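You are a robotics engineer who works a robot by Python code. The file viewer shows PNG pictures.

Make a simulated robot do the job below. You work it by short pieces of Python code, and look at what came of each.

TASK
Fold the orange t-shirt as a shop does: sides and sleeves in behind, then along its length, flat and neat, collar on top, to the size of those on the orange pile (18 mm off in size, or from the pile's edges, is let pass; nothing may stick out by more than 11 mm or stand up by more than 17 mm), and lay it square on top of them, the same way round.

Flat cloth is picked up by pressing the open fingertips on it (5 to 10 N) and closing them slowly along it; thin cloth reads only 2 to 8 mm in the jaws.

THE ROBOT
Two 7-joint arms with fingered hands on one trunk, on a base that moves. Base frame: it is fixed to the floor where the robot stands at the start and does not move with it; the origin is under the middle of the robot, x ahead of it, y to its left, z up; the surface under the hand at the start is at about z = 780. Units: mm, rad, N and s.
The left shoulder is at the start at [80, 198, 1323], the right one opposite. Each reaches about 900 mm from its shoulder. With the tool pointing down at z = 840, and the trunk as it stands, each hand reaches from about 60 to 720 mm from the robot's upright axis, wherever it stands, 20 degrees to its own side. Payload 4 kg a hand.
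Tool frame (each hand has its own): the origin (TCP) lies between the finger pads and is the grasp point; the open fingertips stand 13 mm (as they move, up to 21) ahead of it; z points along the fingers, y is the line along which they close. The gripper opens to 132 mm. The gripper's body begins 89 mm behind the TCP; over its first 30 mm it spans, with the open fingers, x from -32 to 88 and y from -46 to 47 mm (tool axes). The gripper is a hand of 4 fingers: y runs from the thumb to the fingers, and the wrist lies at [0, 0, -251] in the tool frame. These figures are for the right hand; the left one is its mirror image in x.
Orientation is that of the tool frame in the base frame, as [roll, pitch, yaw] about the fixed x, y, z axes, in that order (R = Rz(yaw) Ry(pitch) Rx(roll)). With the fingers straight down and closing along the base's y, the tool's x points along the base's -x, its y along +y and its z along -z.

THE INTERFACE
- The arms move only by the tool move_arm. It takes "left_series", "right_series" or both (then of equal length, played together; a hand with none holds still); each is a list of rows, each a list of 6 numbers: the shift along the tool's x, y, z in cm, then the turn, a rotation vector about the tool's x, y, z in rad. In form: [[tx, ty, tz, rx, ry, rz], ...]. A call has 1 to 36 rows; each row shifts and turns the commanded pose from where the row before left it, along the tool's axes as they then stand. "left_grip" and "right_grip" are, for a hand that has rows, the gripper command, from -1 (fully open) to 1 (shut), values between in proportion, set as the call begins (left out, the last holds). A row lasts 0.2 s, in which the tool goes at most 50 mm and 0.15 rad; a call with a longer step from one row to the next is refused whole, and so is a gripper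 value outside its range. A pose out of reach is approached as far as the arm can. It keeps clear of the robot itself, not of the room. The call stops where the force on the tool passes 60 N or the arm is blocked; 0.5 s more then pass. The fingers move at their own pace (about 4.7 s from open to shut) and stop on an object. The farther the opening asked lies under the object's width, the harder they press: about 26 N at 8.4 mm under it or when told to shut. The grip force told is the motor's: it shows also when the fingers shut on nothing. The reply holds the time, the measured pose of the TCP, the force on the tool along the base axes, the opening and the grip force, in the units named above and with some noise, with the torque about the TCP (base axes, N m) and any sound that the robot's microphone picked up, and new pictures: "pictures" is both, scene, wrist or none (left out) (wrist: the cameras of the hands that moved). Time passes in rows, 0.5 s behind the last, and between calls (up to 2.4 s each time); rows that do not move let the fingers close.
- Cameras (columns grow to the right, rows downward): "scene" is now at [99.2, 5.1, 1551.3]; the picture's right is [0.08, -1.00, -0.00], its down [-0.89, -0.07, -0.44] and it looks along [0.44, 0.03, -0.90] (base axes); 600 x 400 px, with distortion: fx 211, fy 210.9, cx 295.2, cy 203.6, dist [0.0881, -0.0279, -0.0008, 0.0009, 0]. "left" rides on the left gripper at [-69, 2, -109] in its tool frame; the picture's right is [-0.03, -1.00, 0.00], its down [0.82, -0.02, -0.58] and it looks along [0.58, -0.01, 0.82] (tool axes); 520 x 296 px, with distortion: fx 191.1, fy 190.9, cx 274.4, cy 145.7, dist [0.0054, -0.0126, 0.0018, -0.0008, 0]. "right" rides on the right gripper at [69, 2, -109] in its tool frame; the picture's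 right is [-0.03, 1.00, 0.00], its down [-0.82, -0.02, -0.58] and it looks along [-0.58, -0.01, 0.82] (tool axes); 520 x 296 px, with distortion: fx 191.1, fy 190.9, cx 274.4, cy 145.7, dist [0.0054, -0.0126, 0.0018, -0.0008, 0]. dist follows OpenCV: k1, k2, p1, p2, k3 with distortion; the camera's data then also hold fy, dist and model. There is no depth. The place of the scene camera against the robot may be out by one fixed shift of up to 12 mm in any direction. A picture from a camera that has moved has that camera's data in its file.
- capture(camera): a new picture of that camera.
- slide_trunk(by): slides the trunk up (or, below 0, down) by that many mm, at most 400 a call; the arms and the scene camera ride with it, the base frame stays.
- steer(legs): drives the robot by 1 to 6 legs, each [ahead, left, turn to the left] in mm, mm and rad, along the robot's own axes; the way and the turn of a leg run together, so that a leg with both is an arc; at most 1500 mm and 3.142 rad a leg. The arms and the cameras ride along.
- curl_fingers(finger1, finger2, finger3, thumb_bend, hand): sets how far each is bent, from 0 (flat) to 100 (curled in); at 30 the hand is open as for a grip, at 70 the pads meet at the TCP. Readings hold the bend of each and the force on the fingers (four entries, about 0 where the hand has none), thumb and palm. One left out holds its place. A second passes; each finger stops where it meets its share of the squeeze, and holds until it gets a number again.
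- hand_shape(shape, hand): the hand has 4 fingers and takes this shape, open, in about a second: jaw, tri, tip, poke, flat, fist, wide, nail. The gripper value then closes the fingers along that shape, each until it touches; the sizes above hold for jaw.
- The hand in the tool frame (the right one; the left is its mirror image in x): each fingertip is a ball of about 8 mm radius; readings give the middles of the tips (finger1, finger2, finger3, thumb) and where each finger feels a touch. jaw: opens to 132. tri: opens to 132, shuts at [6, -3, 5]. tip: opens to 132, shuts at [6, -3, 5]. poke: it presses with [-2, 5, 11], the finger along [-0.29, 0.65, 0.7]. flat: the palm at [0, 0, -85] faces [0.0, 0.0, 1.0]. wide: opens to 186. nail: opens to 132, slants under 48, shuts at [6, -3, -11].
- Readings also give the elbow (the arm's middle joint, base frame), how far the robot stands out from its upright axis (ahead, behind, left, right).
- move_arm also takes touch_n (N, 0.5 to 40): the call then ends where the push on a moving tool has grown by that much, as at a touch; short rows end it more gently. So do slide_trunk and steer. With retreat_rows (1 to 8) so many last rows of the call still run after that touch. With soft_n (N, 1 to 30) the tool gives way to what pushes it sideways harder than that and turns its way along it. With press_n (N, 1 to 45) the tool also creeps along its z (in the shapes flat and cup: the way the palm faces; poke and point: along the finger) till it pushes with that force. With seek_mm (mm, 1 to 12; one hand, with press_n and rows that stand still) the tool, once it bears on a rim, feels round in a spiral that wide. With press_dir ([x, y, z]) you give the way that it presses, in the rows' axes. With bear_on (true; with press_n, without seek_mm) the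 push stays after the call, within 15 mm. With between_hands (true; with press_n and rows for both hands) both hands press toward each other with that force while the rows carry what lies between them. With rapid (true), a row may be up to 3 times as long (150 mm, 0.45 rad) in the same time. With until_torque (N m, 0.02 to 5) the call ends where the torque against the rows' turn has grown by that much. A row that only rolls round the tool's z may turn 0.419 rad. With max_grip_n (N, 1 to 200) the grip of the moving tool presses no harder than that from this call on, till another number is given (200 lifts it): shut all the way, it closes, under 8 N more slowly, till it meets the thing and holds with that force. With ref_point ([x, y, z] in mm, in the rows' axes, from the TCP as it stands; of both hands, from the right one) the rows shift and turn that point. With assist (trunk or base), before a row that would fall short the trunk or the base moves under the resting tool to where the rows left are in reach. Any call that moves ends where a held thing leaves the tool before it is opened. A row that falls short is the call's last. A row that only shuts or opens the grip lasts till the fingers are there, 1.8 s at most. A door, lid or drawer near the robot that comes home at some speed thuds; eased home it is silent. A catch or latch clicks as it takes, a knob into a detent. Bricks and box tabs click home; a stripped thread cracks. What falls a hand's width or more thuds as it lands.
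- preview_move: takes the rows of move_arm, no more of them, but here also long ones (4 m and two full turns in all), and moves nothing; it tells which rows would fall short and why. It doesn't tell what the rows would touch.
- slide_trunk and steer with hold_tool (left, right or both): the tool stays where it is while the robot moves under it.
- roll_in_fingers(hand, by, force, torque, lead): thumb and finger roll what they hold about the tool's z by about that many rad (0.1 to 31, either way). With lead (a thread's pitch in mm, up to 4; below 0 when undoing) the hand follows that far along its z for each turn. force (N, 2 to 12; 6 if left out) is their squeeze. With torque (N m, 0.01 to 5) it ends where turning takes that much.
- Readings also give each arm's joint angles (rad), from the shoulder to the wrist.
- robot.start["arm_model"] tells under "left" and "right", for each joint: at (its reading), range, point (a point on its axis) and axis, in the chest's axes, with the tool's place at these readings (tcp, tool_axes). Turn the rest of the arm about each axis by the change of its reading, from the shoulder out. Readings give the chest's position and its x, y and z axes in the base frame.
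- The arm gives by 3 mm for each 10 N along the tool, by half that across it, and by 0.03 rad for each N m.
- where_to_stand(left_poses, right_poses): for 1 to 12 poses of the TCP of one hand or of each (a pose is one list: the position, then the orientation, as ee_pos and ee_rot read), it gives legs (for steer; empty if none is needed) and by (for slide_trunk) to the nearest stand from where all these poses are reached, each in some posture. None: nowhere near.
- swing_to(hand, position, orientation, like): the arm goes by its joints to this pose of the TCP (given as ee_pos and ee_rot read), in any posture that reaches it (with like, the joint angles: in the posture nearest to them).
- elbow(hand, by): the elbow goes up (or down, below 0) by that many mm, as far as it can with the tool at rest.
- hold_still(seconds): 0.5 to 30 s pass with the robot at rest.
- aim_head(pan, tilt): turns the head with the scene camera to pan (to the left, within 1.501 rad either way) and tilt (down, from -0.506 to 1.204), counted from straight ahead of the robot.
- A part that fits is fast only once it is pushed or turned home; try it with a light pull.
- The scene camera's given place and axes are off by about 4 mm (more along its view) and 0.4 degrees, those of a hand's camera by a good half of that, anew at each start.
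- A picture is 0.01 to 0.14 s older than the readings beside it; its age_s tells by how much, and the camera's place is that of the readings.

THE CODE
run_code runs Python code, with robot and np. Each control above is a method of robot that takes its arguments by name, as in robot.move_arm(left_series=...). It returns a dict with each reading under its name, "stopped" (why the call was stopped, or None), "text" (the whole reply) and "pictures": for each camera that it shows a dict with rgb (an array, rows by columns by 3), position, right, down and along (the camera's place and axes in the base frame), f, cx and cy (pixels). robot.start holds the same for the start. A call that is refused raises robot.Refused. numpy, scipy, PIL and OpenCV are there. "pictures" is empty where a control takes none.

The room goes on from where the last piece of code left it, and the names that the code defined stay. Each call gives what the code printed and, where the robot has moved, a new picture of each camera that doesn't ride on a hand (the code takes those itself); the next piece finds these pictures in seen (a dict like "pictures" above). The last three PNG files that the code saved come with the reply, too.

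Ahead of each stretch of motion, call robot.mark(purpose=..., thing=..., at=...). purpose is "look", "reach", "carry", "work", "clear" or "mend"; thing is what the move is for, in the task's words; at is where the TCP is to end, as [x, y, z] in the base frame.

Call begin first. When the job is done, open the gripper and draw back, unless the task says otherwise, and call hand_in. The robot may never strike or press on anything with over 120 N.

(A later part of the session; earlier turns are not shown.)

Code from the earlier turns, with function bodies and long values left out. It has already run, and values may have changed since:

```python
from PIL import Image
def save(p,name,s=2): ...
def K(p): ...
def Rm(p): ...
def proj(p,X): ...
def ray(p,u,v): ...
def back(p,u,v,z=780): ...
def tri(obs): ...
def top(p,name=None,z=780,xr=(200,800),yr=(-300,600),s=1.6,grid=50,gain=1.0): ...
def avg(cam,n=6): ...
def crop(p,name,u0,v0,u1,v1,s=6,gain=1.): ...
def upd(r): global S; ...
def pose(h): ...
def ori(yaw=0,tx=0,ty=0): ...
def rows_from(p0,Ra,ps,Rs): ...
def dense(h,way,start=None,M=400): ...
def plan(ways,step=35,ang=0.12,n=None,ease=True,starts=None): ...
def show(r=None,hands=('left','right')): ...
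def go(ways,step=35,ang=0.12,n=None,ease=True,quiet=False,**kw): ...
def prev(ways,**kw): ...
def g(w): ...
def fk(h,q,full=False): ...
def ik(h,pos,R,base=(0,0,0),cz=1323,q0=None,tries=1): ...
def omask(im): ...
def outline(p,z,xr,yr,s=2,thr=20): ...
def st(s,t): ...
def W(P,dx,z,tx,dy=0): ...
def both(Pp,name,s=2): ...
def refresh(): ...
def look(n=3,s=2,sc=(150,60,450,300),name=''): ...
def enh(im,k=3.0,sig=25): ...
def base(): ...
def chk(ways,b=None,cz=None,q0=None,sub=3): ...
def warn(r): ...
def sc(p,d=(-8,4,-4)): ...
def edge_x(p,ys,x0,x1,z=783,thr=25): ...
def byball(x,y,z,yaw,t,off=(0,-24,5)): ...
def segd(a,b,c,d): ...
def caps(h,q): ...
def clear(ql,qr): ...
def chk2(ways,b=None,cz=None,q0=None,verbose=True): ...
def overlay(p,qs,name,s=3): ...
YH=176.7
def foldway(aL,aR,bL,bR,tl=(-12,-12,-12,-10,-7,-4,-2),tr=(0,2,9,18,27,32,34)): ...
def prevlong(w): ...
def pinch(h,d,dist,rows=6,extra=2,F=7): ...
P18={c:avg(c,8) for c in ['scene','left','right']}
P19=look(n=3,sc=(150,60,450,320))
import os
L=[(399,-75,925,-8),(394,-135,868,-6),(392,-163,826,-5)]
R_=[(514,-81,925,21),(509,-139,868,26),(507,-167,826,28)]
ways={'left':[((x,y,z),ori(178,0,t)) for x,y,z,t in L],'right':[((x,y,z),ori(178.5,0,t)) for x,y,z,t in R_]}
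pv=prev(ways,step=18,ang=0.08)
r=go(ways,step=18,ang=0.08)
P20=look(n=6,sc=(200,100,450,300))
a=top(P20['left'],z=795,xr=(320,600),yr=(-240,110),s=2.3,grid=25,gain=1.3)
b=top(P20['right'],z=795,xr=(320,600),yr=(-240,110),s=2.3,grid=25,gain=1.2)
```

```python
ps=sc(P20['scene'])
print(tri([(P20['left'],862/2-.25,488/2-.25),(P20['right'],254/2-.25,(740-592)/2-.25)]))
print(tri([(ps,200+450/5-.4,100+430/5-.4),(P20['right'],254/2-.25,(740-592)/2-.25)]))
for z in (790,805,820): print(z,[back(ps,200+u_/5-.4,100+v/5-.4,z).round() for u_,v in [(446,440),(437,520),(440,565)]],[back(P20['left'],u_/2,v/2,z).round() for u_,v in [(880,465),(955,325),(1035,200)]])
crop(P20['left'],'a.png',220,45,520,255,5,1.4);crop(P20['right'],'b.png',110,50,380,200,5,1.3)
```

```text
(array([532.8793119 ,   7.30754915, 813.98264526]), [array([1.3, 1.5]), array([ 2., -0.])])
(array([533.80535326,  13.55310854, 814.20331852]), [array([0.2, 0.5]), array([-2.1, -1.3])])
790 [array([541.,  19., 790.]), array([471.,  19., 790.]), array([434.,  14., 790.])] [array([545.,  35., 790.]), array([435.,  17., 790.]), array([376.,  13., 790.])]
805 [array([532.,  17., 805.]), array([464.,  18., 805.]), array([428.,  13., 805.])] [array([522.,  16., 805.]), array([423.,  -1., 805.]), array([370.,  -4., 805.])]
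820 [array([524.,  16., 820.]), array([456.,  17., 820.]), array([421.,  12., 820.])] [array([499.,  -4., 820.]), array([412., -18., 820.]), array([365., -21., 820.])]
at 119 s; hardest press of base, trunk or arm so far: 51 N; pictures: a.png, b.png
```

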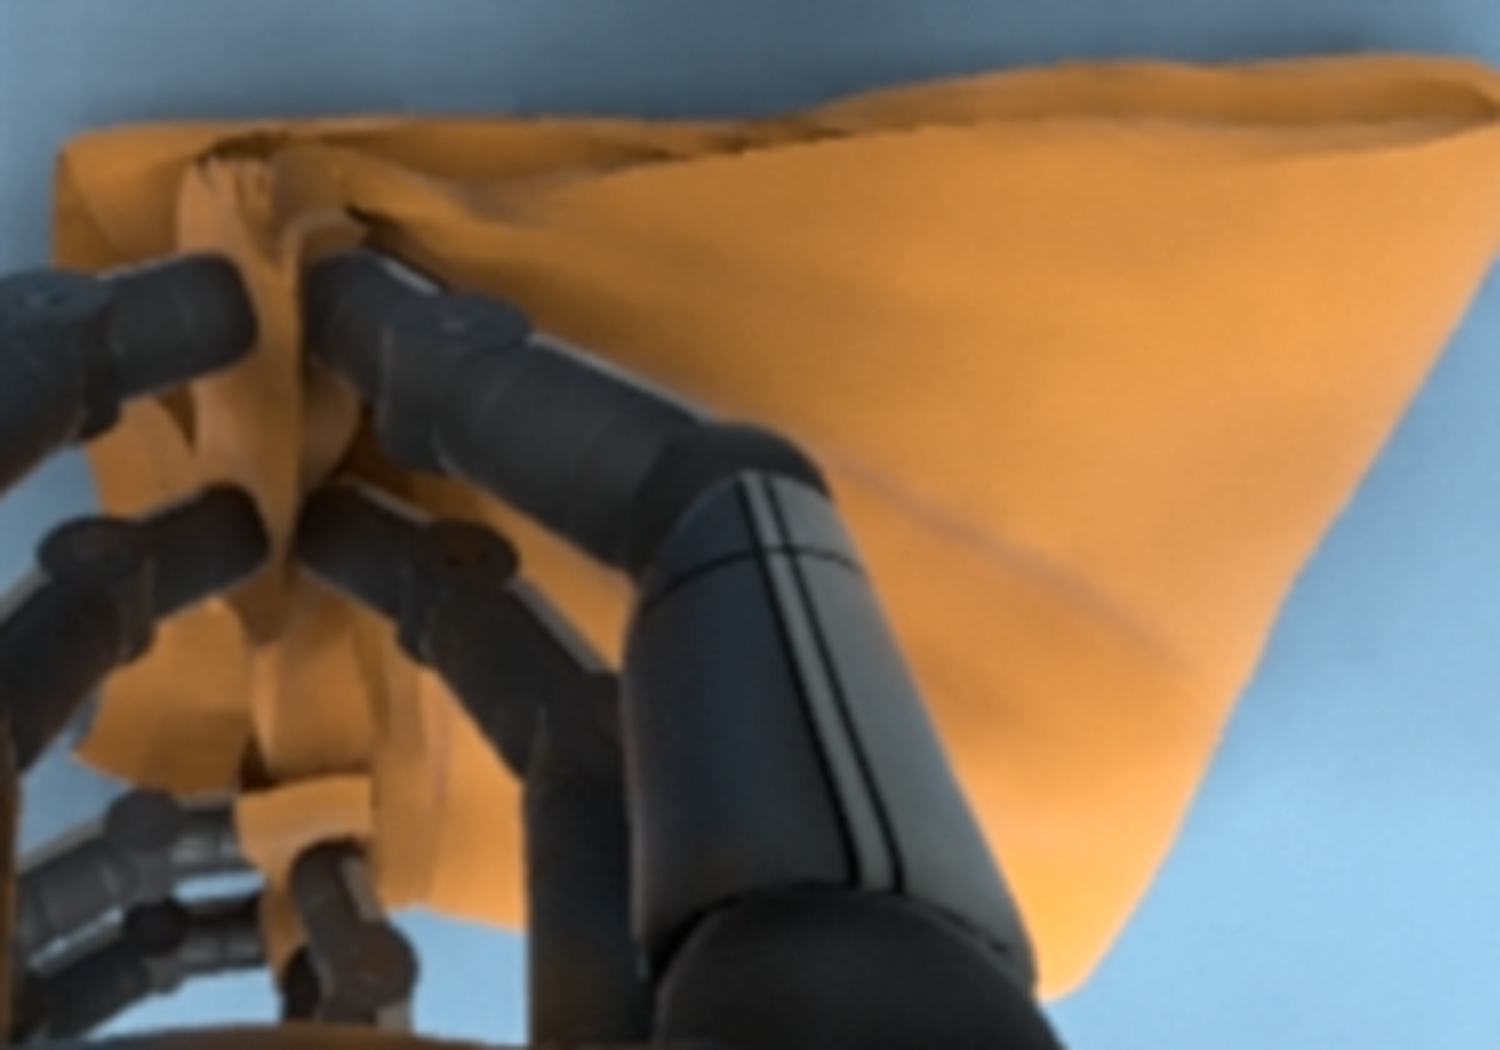

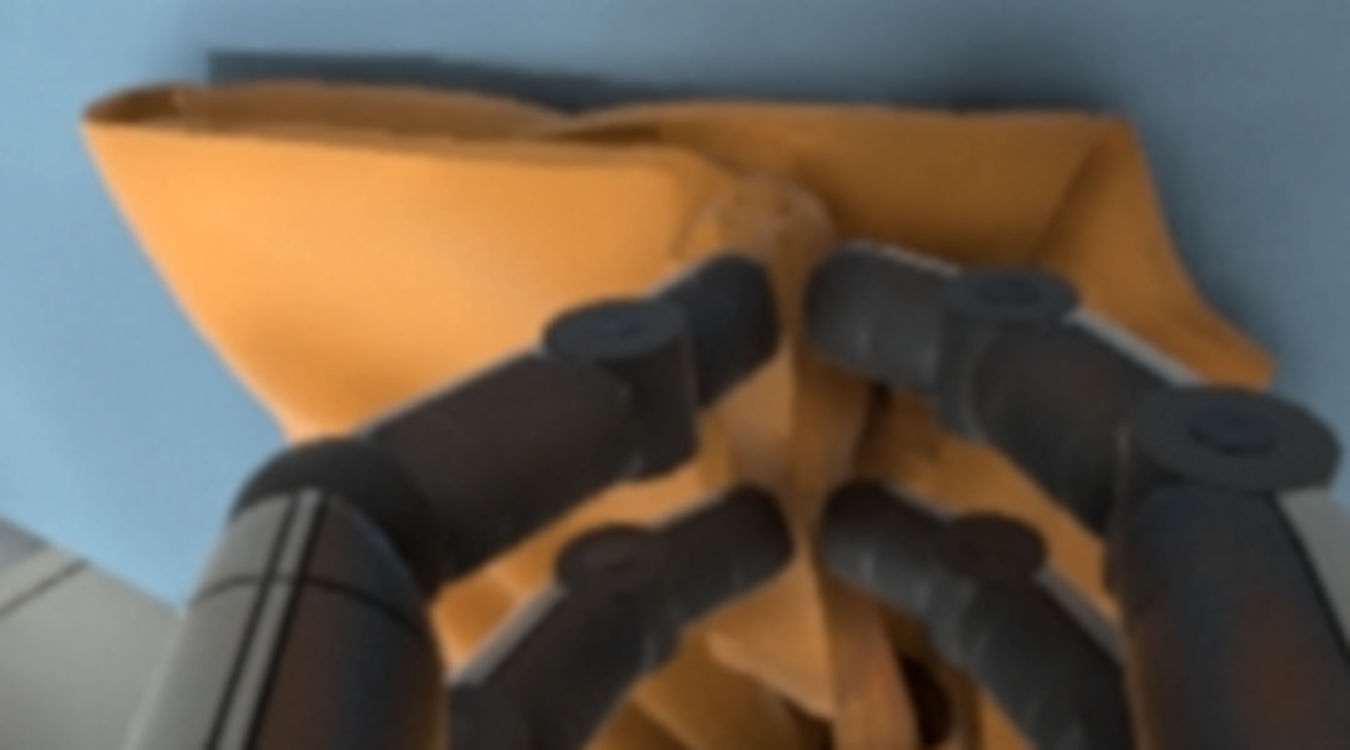

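```python
ims=[]
for Pq in (P19,P20):
    a=top(Pq['left'],z=788,xr=(320,600),yr=(-240,110),s=2.2,grid=25,gain=1.3);b=top(Pq['right'],z=788,xr=(320,600),yr=(-240,110),s=2.2,grid=25,gain=1.2)
    ims.append(np.hstack([a,b]))
Image.fromarray(enh(np.vstack(ims),2)).save('t.png')
Image.fromarray(np.hstack([enh(top(sc(Pq['scene']),z=790,xr=(320,600),yr=(-240,110),s=2.2,grid=25,gain=1.2),2) for Pq in (P19,P20)])).save('ts.png')
```

```text
at 119 s; hardest press of base, trunk or arm so far: 51 N; pictures: t.png, ts.png
```

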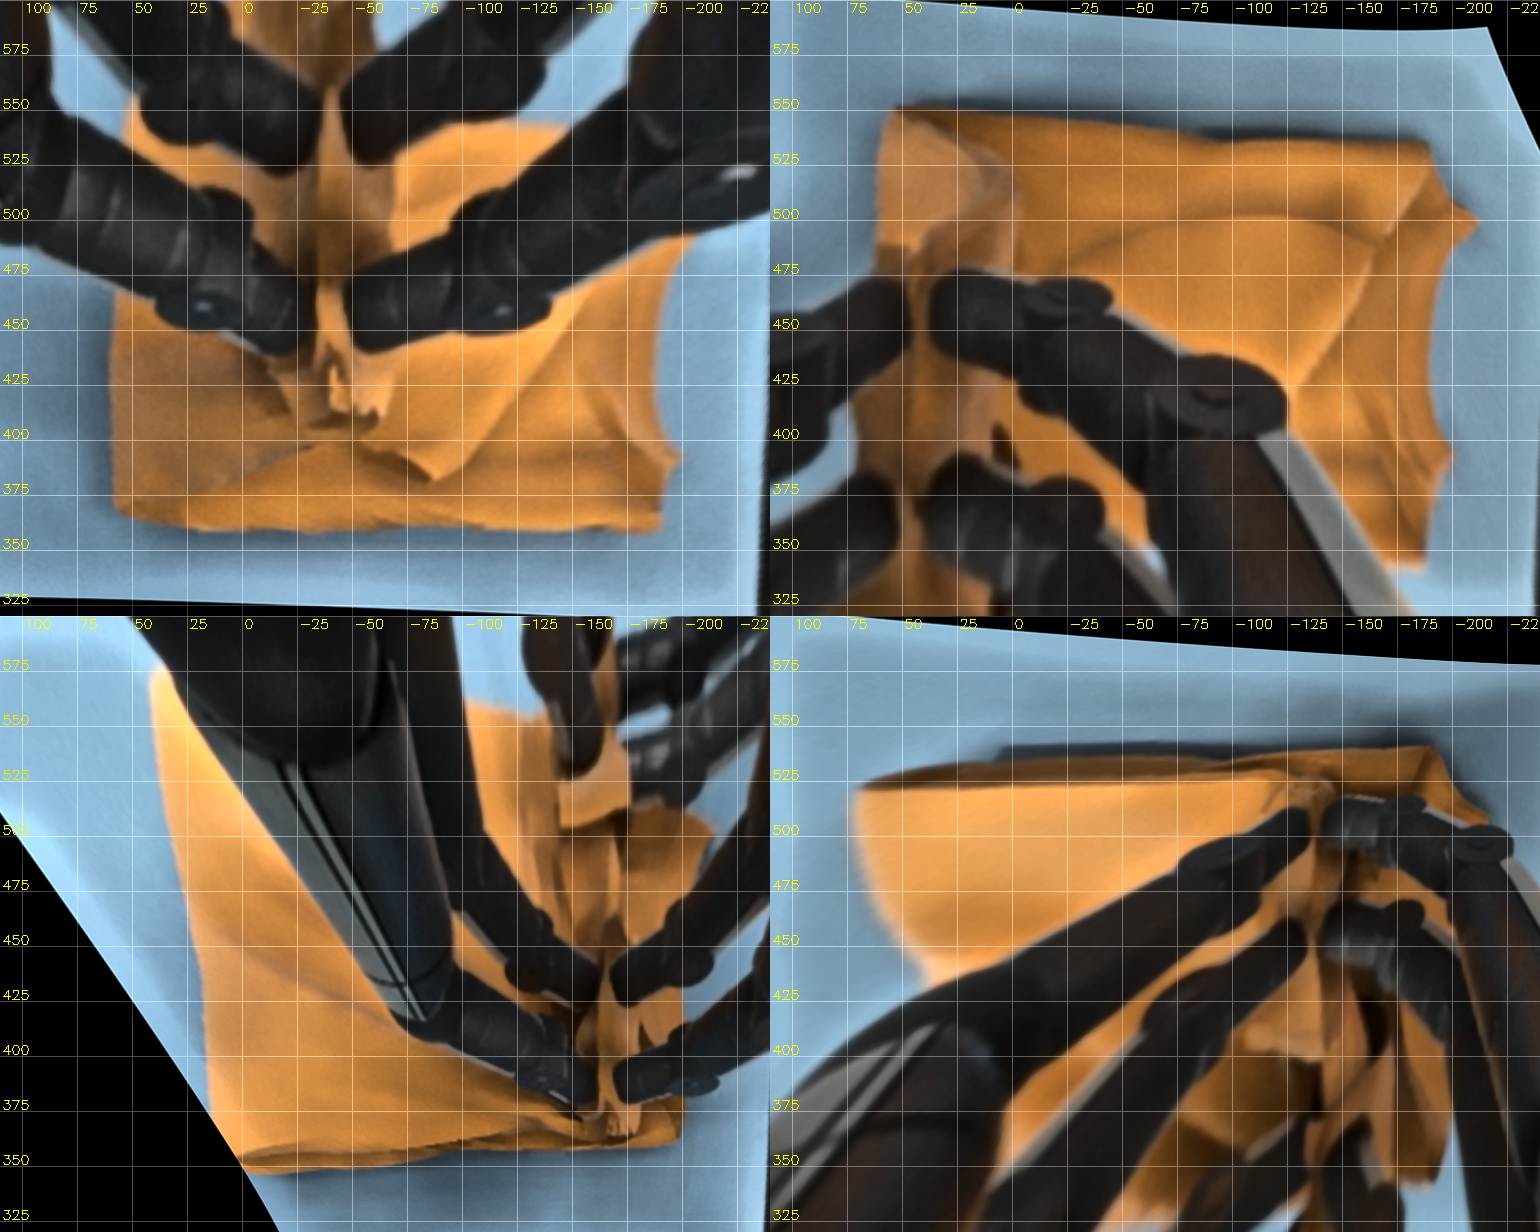

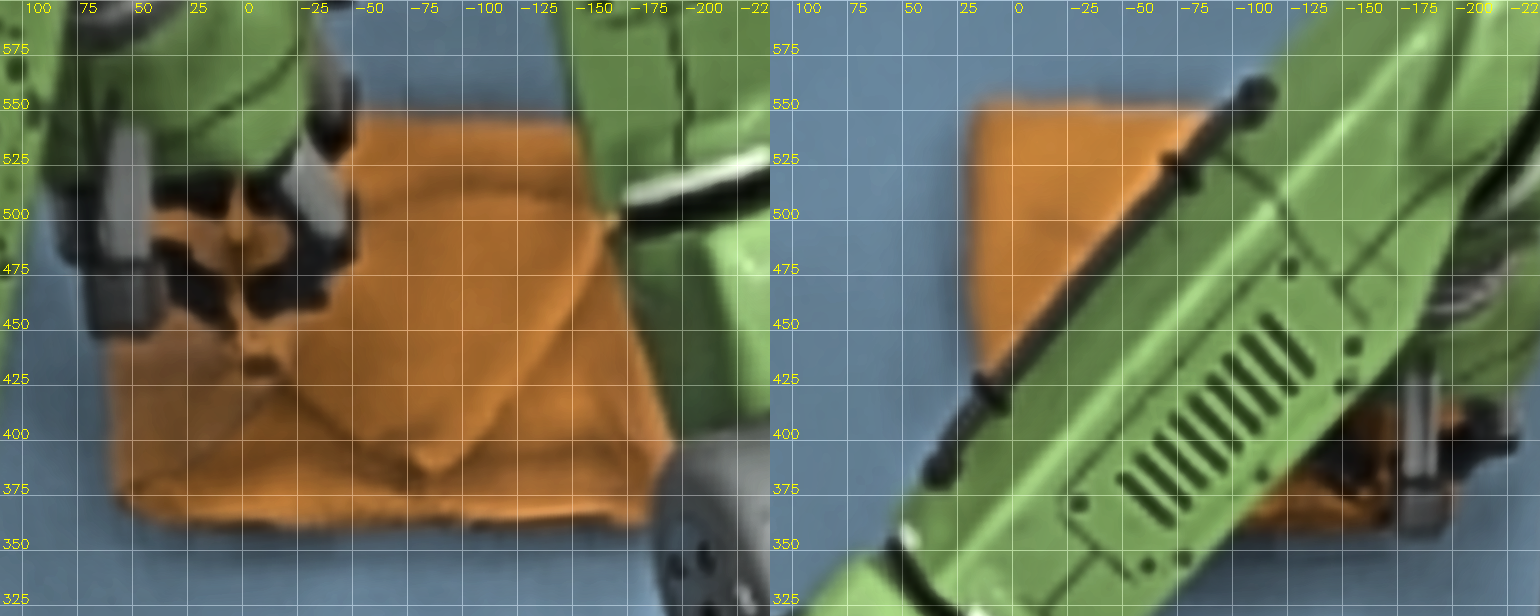

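```python
robot.mark(purpose='work',thing='ease the hem of the orange t-shirt back to set the fold length',at=[397,-143,830])
ways={'left':[((397,-143,830),ori(178,0,-5))],'right':[((512,-147,830),ori(178.5,0,28))]}
r=go(ways,step=7); warn(r)
P21=look(n=6,sc=(200,100,450,300))
def trio(Pq,name,z=788):
    a=top(Pq['left'],z=z,xr=(320,600),yr=(-240,110),s=2.2,grid=25,gain=1.3);b=top(Pq['right'],z=z,xr=(320,600),yr=(-240,110),s=2.2,grid=25,gain=1.2);c=top(sc(Pq['scene']),z=z,xr=(320,600),yr=(-240,110),s=2.2,grid=25,gain=1.2)
    Image.fromarray(enh(np.vstack([np.hstack([a,b]),np.hstack([c,c*0])]),2)).save(name)
trio(P21,'t.png'); os.remove('c.png')
```

```text
left [ 396.9 -143.   830.7] z [-0.   -0.08 -1.  ] y [-0.04 -1.    0.08] F [0.2, 0.2, -0.1] w 2.7 gf 25.9 ff [0.1, 0.0, 0.0, 0.0, 0.1, 0.0] q [-0.76 -0.26  1.    1.17  2.33  2.34  1.45] elb [180.0, 86.0, 1017.0]
right [ 512.3 -147.4  829.8] z [-0.    0.47 -0.88] y [-0.03 -0.88 -0.47] F [-1.2, 2.0, -2.7] w 2.3 gf 26.4 ff [0.0, 0.0, 0.0, 0.1, 0.0, 0.0] q [ 0.05 -0.23  0.93  1.12  2.8   2.3  -2.31] elb [207.0, -248.0, 1011.0]
t 121.0 chest [32.0, -46.0, 1279.3] base [29.3, -43.5, -0.005]
at 121 s; hardest press of base, trunk or arm so far: 51 N; pictures: scene, h.png, t.png
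```

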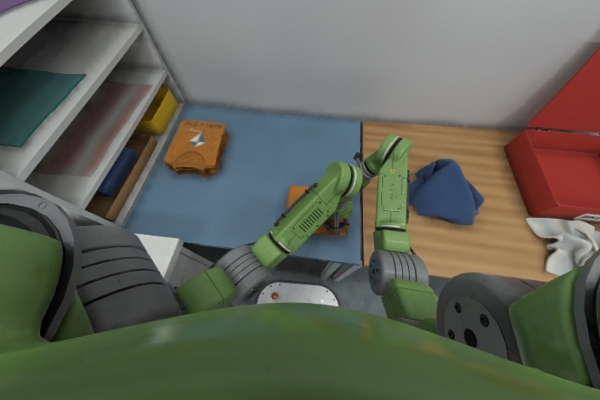

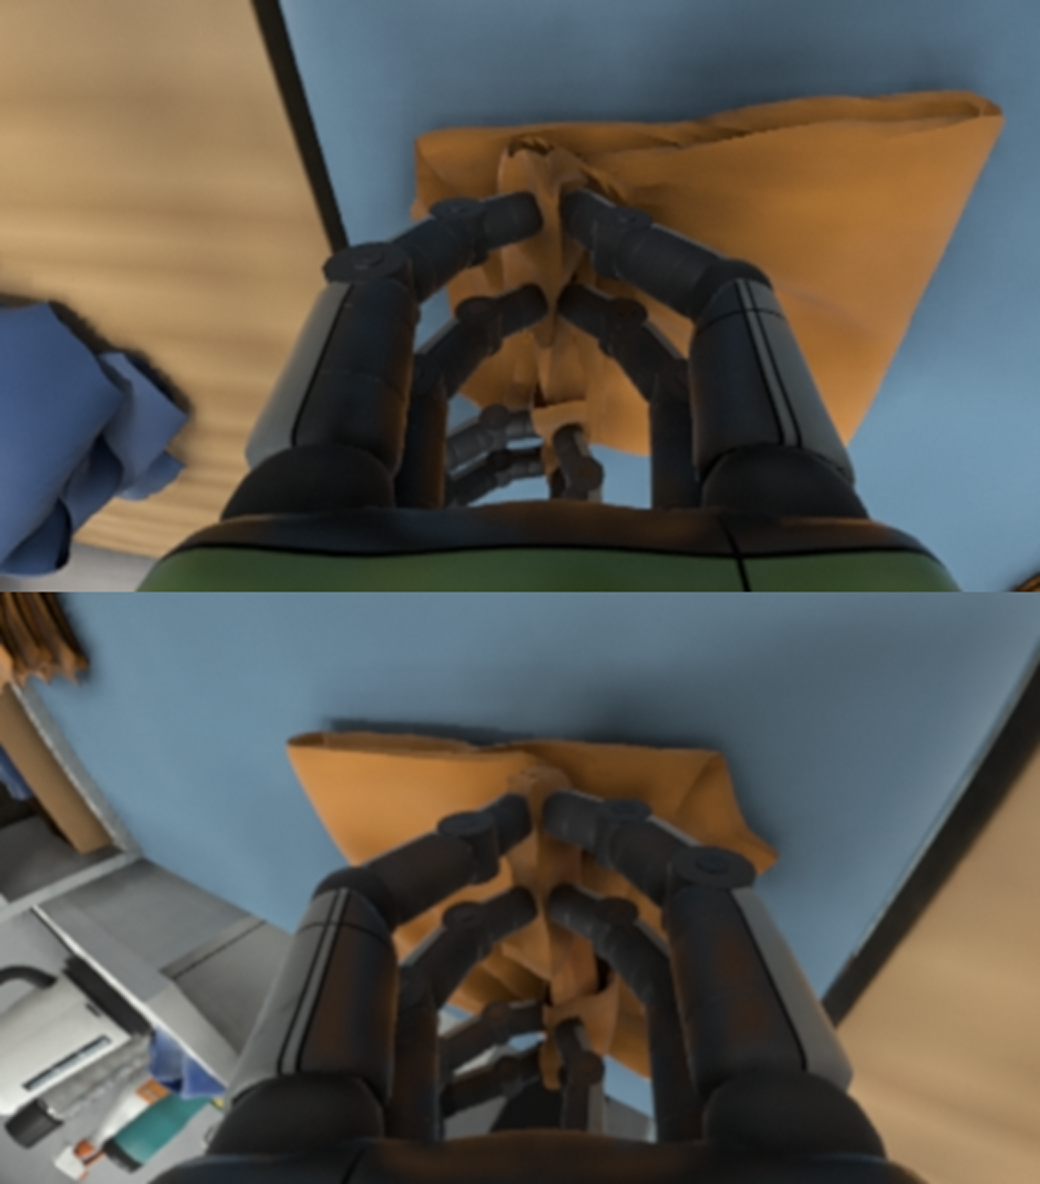

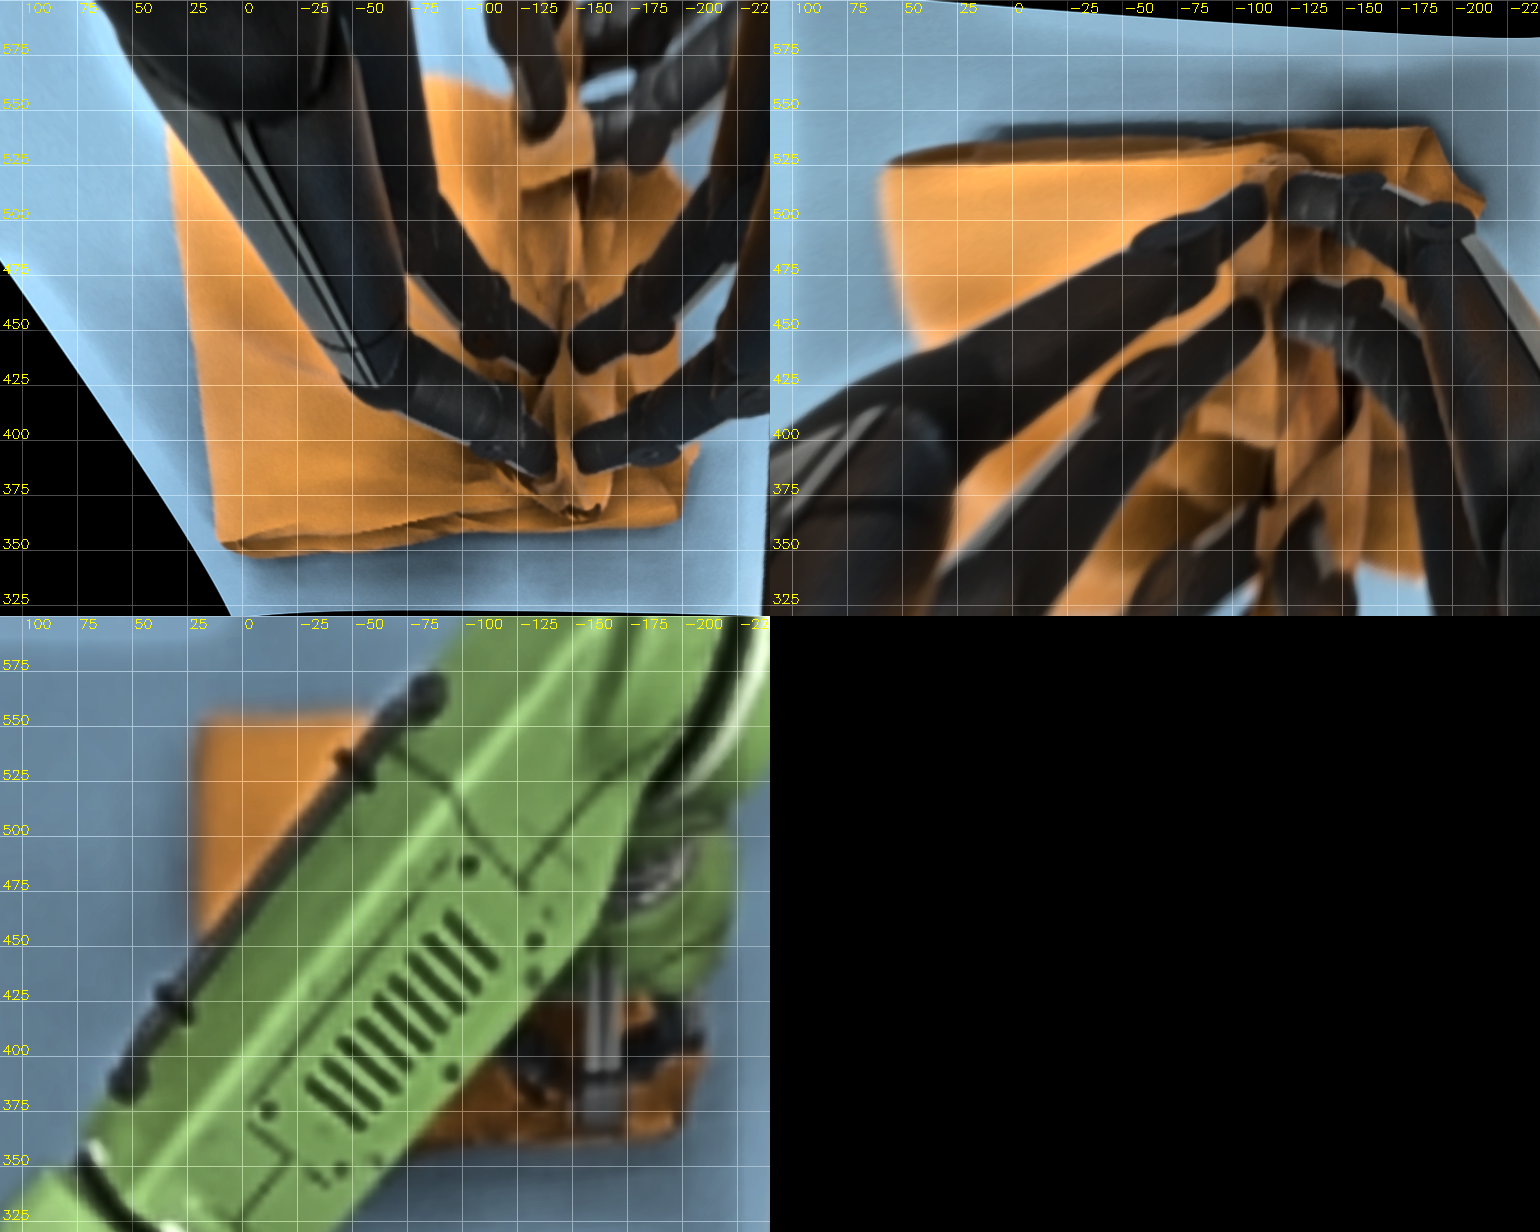

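```python
robot.mark(purpose='mend',thing='raise the hem of the orange t-shirt again to smooth the lower half',at=[405,50,980])
L=[(398,-130,885,-6),(401,-65,950,-8),(405,45,978,-10)]
R_=[(513,-134,885,26),(516,-70,950,22),(520,39,978,15)]
ways={'left':[((x,y,z),ori(177.5,0,t)) for x,y,z,t in L],'right':[((x,y,z),ori(178,0,t)) for x,y,z,t in R_]}
chk2(ways); pv=prev(ways,step=22,ang=0.08)
assert 'every row is in reach' in pv['text']
r=go(ways,step=22,ang=0.08); warn(r)
P22=look(n=6,sc=(200,100,450,300)); trio(P22,'t.png',786)
```

```text
0 {'left': np.float64(0.0), 'right': np.float64(0.0)} (34, 'wr', 'fb') [-0.72 -0.36  1.21  1.15  2.23  2.51  1.29] [-0.   -0.25  1.08  1.12  2.66  2.47 -2.32] uaL [  35.  237. -157.] uaR [  37. -198. -162.]
1 {'left': np.float64(0.0), 'right': np.float64(0.0)} (39, 'wr', 'wr') [-0.56 -0.64  1.61  1.12  2.13  2.69  1.01] [-0.2  -0.19  1.24  1.05  2.47  2.62 -2.24] uaL [  -7.  251. -134.] uaR [  48. -204. -165.]
2 {'left': np.float64(16.2), 'right': np.float64(0.0)} (42, 'wr', 'wr') [-0.2  -0.88  1.63  1.42  2.07  2.83  0.58] [-0.49  0.09  1.15  0.88  2.31  2.63 -2.01] uaL [ -48.  224. -106.] uaR [  92. -190. -167.]
16 rows
left hand would fall short: row 12, 13, 15 (row 12: joint 3, 6 at its end (1 is at the shoulder); short by 8.0 mm and 0.0 rad; the last pose is in reach with the trunk moved by 50.0 mm; with assist the robot looks for a place from which the rows are in reach)
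left fingertips at the last pose, as now bent (base frame): [[386.0, 37.0, 975.0], [422.0, 37.0, 974.0], [423.0, 53.0, 970.0], [386.0, 55.0, 970.0]]
right fingertips at the last pose, as now bent (base frame): [[537.0, 35.0, 972.0], [501.0, 35.0, 971.0], [502.0, 52.0, 977.0], [538.0, 50.0, 976.0]]
Traceback (most recent call last):
  File "code52", line 7, in <module>
    assert 'every row is in reach' in pv['text']
           ^^^^^^^^^^^^^^^^^^^^^^^^^^^^^^^^^^^^^
AssertionError
at 121 s; hardest press of base, trunk or arm so far: 51 N; pictures: scene
```

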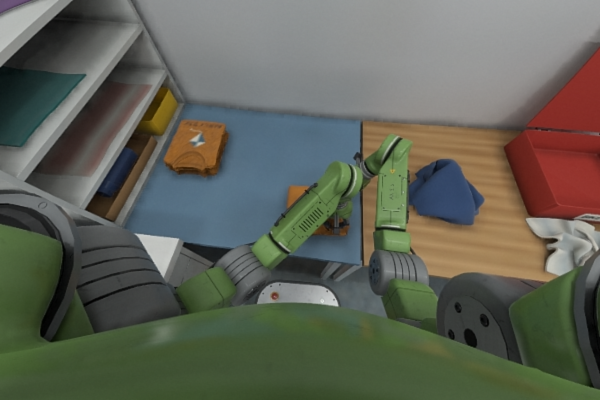

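```python
r=upd(robot.slide_trunk(by=50)); show(r); warn(r)
ways={h:w[1:] for h,w in ways.items()}
chk2(ways); pv=prev(ways,step=22,ang=0.08)
assert 'every row is in reach' in pv['text']
r=go(ways,step=22,ang=0.08); warn(r)
P22=look(n=6,sc=(200,100,450,300)); trio(P22,'t.png',786)
```

```text
left [ 396.9 -142.9  880. ] z [-0.   -0.08 -1.  ] y [-0.04 -1.    0.08] F [0.4, 0.9, -0.7] w 2.7 gf 25.7 ff [0.0, 0.0, 0.0, 0.0, 0.0, 0.0] q [-0.76 -0.26  0.98  1.18  2.33  2.35  1.44] elb [180.0, 86.0, 1065.0]
right [ 512.  -146.9  879. ] z [-0.    0.47 -0.88] y [-0.03 -0.88 -0.47] F [0.2, 0.3, 0.4] w 2.3 gf 25.8 ff [0.0, 0.1, 0.1, 0.0, 0.0, 0.0] q [ 0.05 -0.23  0.94  1.11  2.81  2.29 -2.31] elb [206.0, -248.0, 1062.0]
t 122.5 chest [32.2, -45.9, 1329.1] base [29.3, -43.5, -0.005]
0 {'left': np.float64(0.0), 'right': np.float64(0.0)} (39, 'wr', 'wr') [-0.56 -0.57  1.35  1.26  2.23  2.57  1.1 ] [-0.2  -0.19  1.08  1.11  2.6   2.44 -2.13] uaL [   2.  246. -141.] uaR [  48. -204. -165.]
1 {'left': np.float64(0.0), 'right': np.float64(0.0)} (35, 'wr', 'wr') [-0.21 -0.87  1.61  1.3   2.23  2.65  0.72] [-0.49  0.06  1.02  0.96  2.44  2.45 -1.9 ] uaL [ -47.  224. -108.] uaR [  88. -193. -167.]
14 rows
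every row is in reach
left fingertips at the last pose, as now bent (base frame): [[386.0, 36.0, 975.0], [422.0, 37.0, 974.0], [423.0, 53.0, 970.0], [386.0, 55.0, 971.0]]
right fingertips at the last pose, as now bent (base frame): [[538.0, 34.0, 973.0], [502.0, 35.0, 972.0], [502.0, 52.0, 978.0], [538.0, 50.0, 977.0]]
left [404.5  45.8 977.8] z [ 0.   -0.18 -0.98] y [-0.04 -0.98  0.18] F [1.5, -0.4, 0.6] w 2.7 gf 25.4 ff [0.0, 0.0, 0.0, 0.0, 0.0, 0.1] q [-0.21 -0.84  1.56  1.35  2.18  2.7   0.68] elb [122.0, 150.0, 1114.0]
right [520.   38.6 979.6] z [ 0.01  0.27 -0.96] y [-0.03 -0.96 -0.27] F [-0.6, 1.1, -1.7] w 2.3 gf 25.9 ff [0.0, 0.0, 0.0, 0.0, 0.0, 0.0] q [-0.49  0.05  1.03  0.98  2.44  2.46 -1.91] elb [262.0, -162.0, 1114.0]
t 127.2 chest [32.0, -44.4, 1329.1] base [29.3, -43.5, -0.005]
at 127 s; hardest press of base, trunk or arm so far: 51 N; pictures: scene, h.png, c.png, t.png
```

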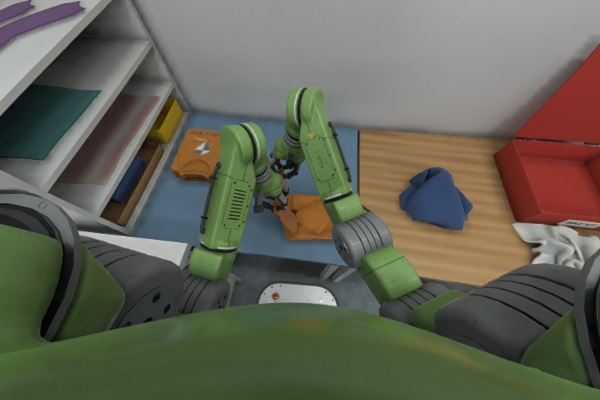

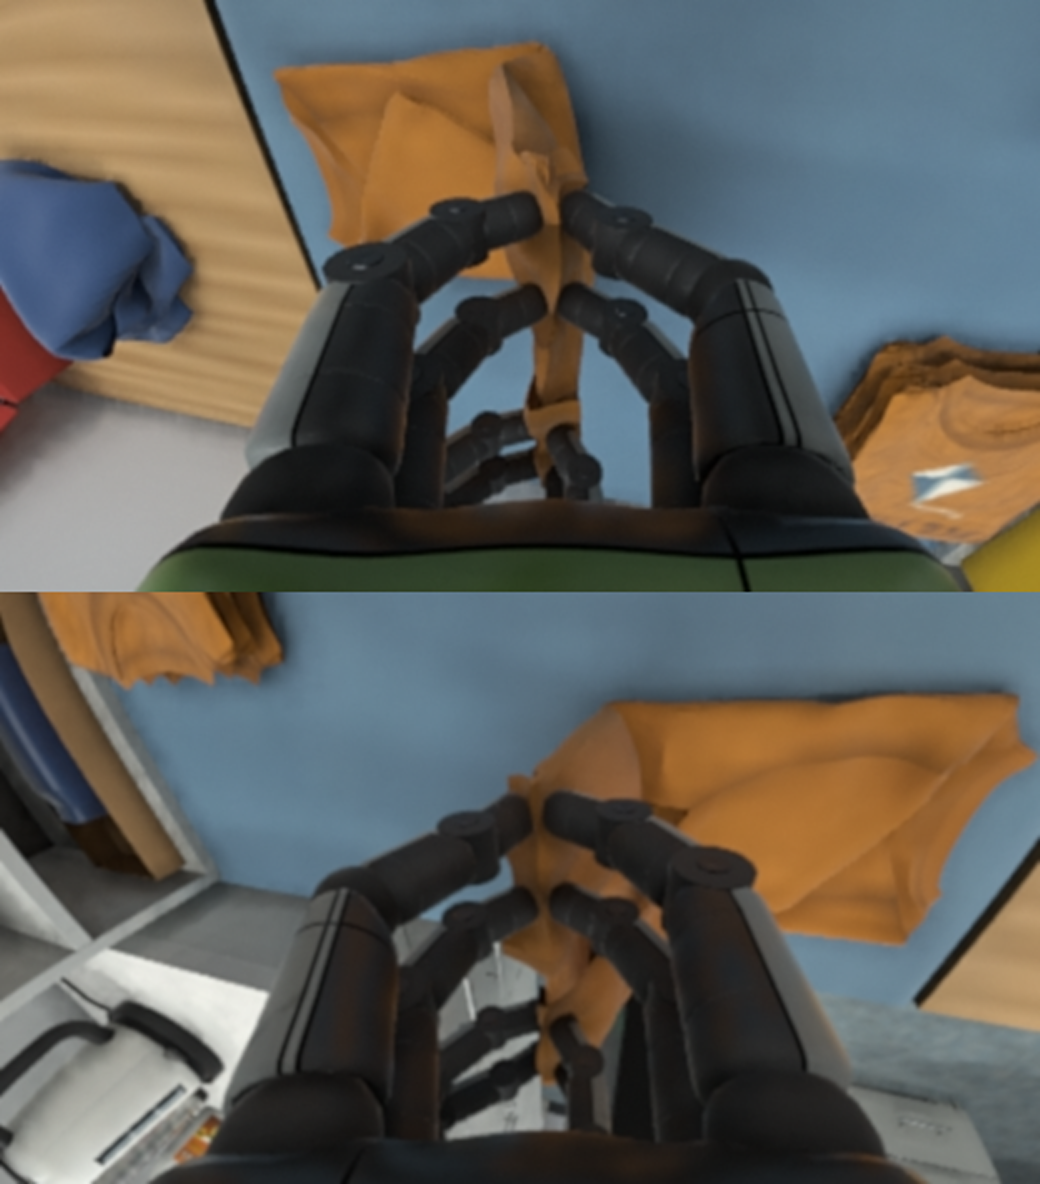

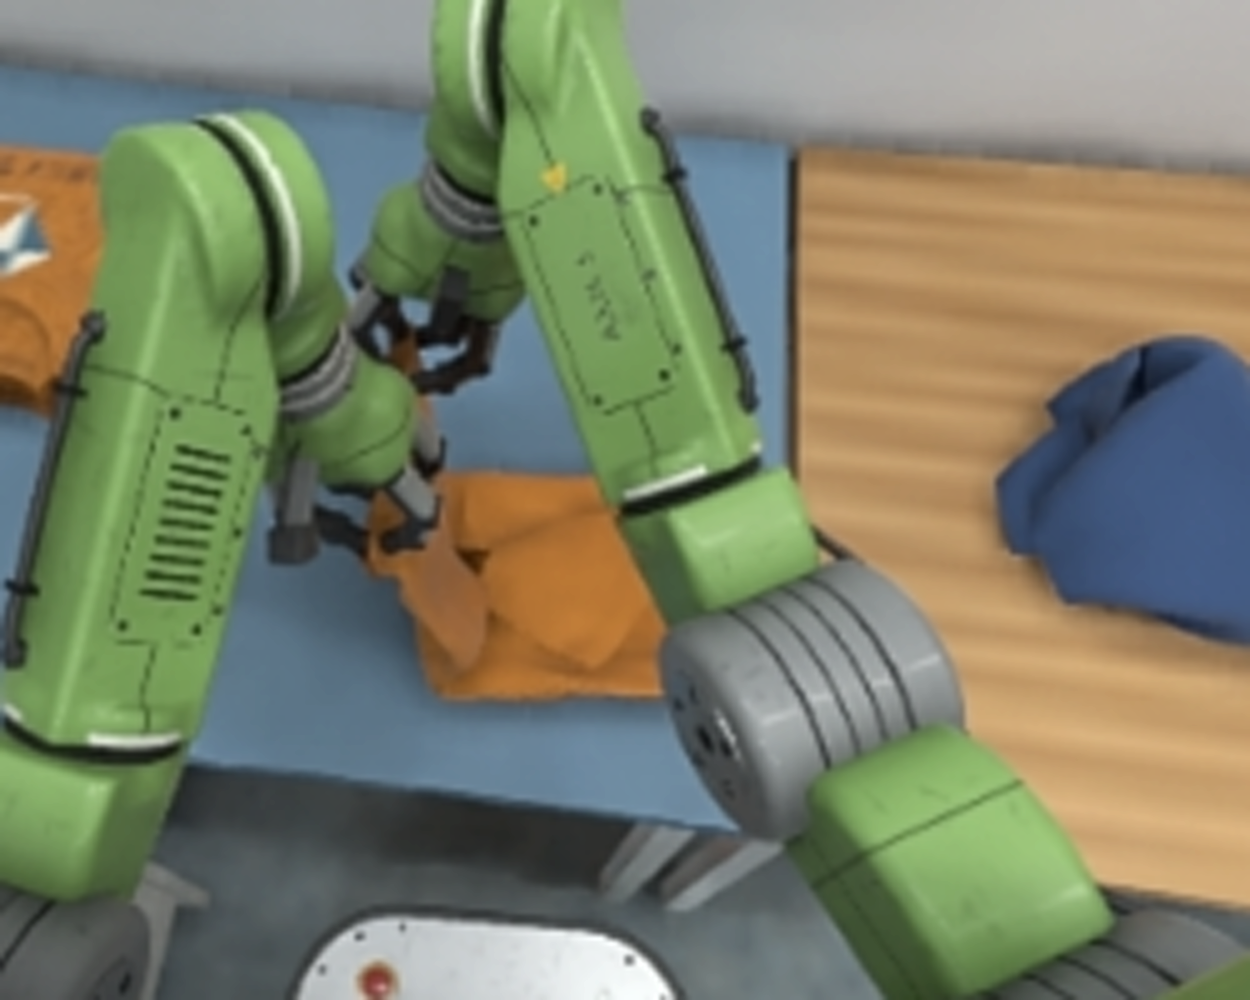

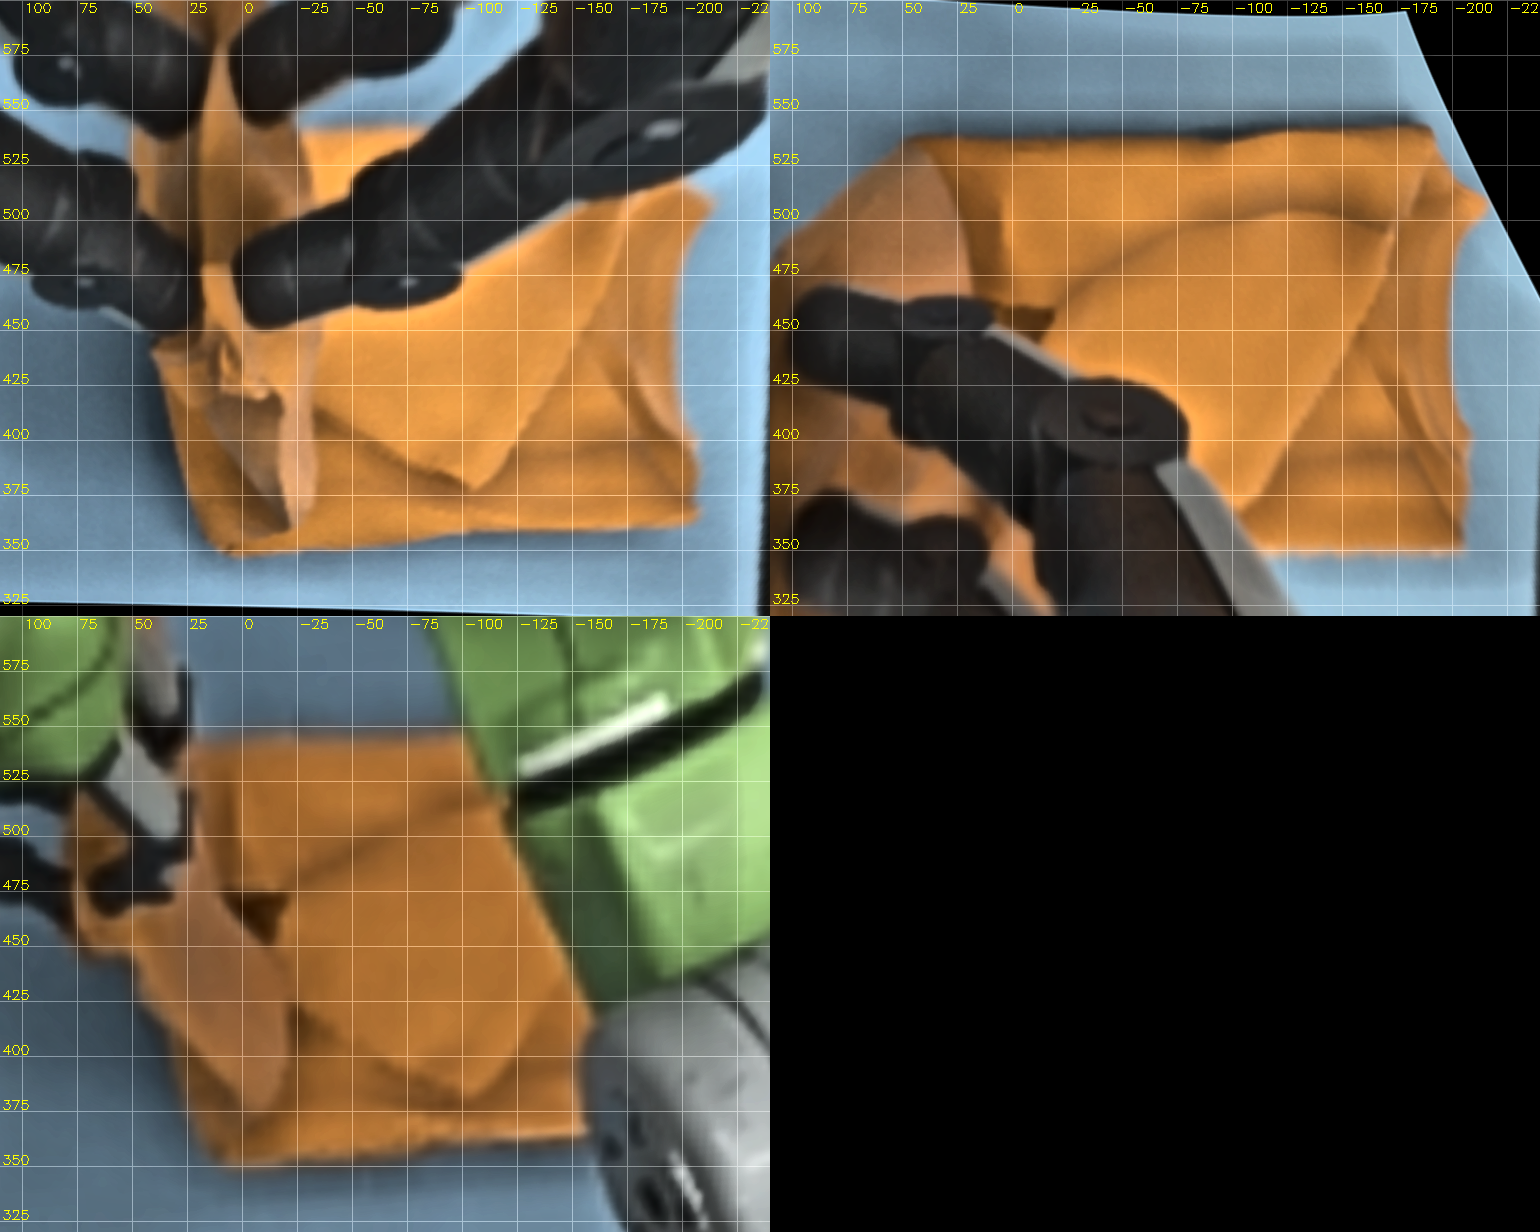

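```python
robot.mark(purpose='mend',thing='open the kink in the near side of the orange t-shirt',at=[398,166,925])
L=[(402,110,960,-13),(398,166,922,-15)]
R_=[(517,107,960,8),(513,164,922,2)]
ways={'left':[((x,y,z),ori(178.5,0,t)) for x,y,z,t in L],'right':[((x,y,z),ori(179,0,t)) for x,y,z,t in R_]}
chk2(ways); pv=prev(ways,step=20,ang=0.08)
assert 'every row is in reach' in pv['text']
r=go(ways,step=20,ang=0.08); warn(r)
P23=look(n=5,sc=(200,100,450,300)); os.remove('c.png')
def trio(Pq,name,z=788,xr=(320,600),yr=(-240,110),s=2.2):
    a=top(Pq['left'],z=z,xr=xr,yr=yr,s=s,grid=25,gain=1.3);b=top(Pq['right'],z=z,xr=xr,yr=yr,s=s,grid=25,gain=1.2);c=top(sc(Pq['scene']),z=z,xr=xr,yr=yr,s=s,grid=25,gain=1.2)
    Image.fromarray(enh(np.vstack([np.hstack([a,b]),np.hstack([c,c*0])]),2)).save(name)
trio(P23,'t.png',786,yr=(-230,170),s=1.9)
```

```text
0 {'left': np.float64(0.0), 'right': np.float64(0.0)} (31, 'wr', 'wr') [ 0.05 -0.9   1.54  1.36  2.28  2.65  0.49] [-0.66  0.3   0.84  0.8   2.38  2.36 -1.74] uaL [ -52.  191. -104.] uaR [ 118. -167. -160.]
1 {'left': np.float64(0.0), 'right': np.float64(0.0)} (28, 'wr', 'wr') [ 0.27 -0.86  1.46  1.31  2.39  2.56  0.34] [-0.78  0.58  0.55  0.63  2.42  2.16 -1.52] uaL [ -44.  163. -109.] uaR [ 145. -132. -140.]
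10 rows
left hand would fall short: row 7, 8, 9, 10 (row 7: the arm would meet the robot's body; short by 15.0 mm and 0.0 rad; another posture of the arm reaches the last pose; with assist the robot looks for a place from which the rows are in reach)
left fingertips at the last pose, as now bent (base frame): [[380.0, 156.0, 920.0], [416.0, 157.0, 919.0], [416.0, 173.0, 914.0], [379.0, 174.0, 914.0]]
right fingertips at the last pose, as now bent (base frame): [[531.0, 159.0, 915.0], [495.0, 158.0, 916.0], [495.0, 175.0, 918.0], [531.0, 175.0, 917.0]]
Traceback (most recent call last):
  File "code54", line 7, in <module>
    assert 'every row is in reach' in pv['text']
           ^^^^^^^^^^^^^^^^^^^^^^^^^^^^^^^^^^^^^
AssertionError
at 127 s; hardest press of base, trunk or arm so far: 51 N; pictures: scene
```

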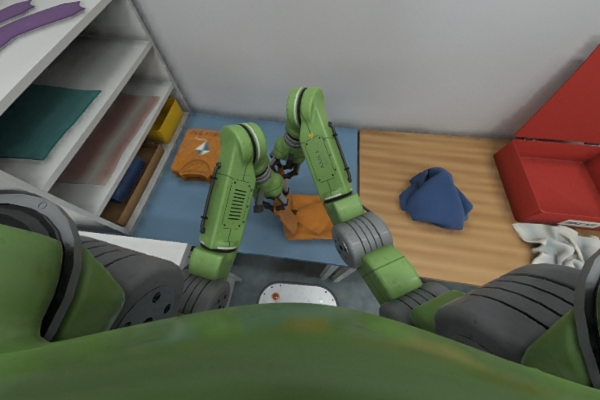

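```python
L=[(403,108,961,-5),(400,162,925,0)]
R_=[(518,105,961,17),(515,160,925,20)]
ways={'left':[((x,y,z),ori(178.5,0,t)) for x,y,z,t in L],'right':[((x,y,z),ori(179,0,t)) for x,y,z,t in R_]}
chk2(ways); pv=prev(ways,step=20,ang=0.08)
assert 'every row is in reach' in pv['text']
assert fk('left',chk2(ways,verbose=False)['left'],True)[2][2][1]>191
r=go(ways,step=20,ang=0.08); warn(r)
P23=look(n=5,sc=(200,100,450,300)); os.remove('c.png')
def trio(Pq,name,z=788,xr=(320,600),yr=(-240,110),s=2.2):
    a=top(Pq['left'],z=z,xr=xr,yr=yr,s=s,grid=25,gain=1.3);b=top(Pq['right'],z=z,xr=xr,yr=yr,s=s,grid=25,gain=1.2);c=top(sc(Pq['scene']),z=z,xr=xr,yr=yr,s=s,grid=25,gain=1.2)
    Image.fromarray(enh(np.vstack([np.hstack([a,b]),np.hstack([c,c*0])]),2)).save(name)
trio(P23,'t.png',786,yr=(-230,170),s=1.9)
```

```text
0 {'left': np.float64(0.0), 'right': np.float64(0.0)} (31, 'wr', 'wr') [-0.07 -0.91  1.58  1.33  2.14  2.64  0.56] [-0.6   0.2   0.85  0.93  2.57  2.27 -1.7 ] uaL [ -54.  207. -102.] uaR [ 107. -179. -164.]
1 {'left': np.float64(0.0), 'right': np.float64(0.0)} (30, 'wr', 'wr') [ 0.04 -0.9   1.48  1.35  2.16  2.49  0.53] [-0.67  0.31  0.68  0.88  2.75  2.01 -1.51] uaL [ -53.  193. -104.] uaR [ 119. -166. -160.]
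10 rows
every row is in reach
left fingertips at the last pose, as now bent (base frame): [[382.0, 153.0, 921.0], [418.0, 154.0, 920.0], [418.0, 171.0, 919.0], [381.0, 172.0, 920.0]]
right fingertips at the last pose, as now bent (base frame): [[533.0, 157.0, 917.0], [497.0, 157.0, 917.0], [497.0, 172.0, 925.0], [533.0, 171.0, 923.0]]
left [399.8 161.7 925. ] z [-0. -0. -1.] y [-0.03 -1.    0.  ] F [-0.1, 0.7, 0.9] w 2.3 gf 26.2 ff [0.0, 0.0, 0.1, 0.1, 0.0, 0.0] q [ 0.03 -0.89  1.46  1.37  2.15  2.51  0.52] elb [100.0, 152.0, 1102.0]
right [514.2 160.2 924.6] z [-0.    0.34 -0.94] y [-0.02 -0.94 -0.34] F [1.4, 1.7, 0.3] w 2.3 gf 25.6 ff [0.1, 0.1, 0.0, 0.0, 0.0, 0.0] q [-0.67  0.32  0.65  0.91  2.73  2.03 -1.51] elb [275.0, -112.0, 1104.0]
t 129.8 chest [32.0, -43.8, 1329.1] base [29.3, -43.5, -0.005]
at 130 s; hardest press of base, trunk or arm so far: 51 N; pictures: scene, h.png, t.png
```

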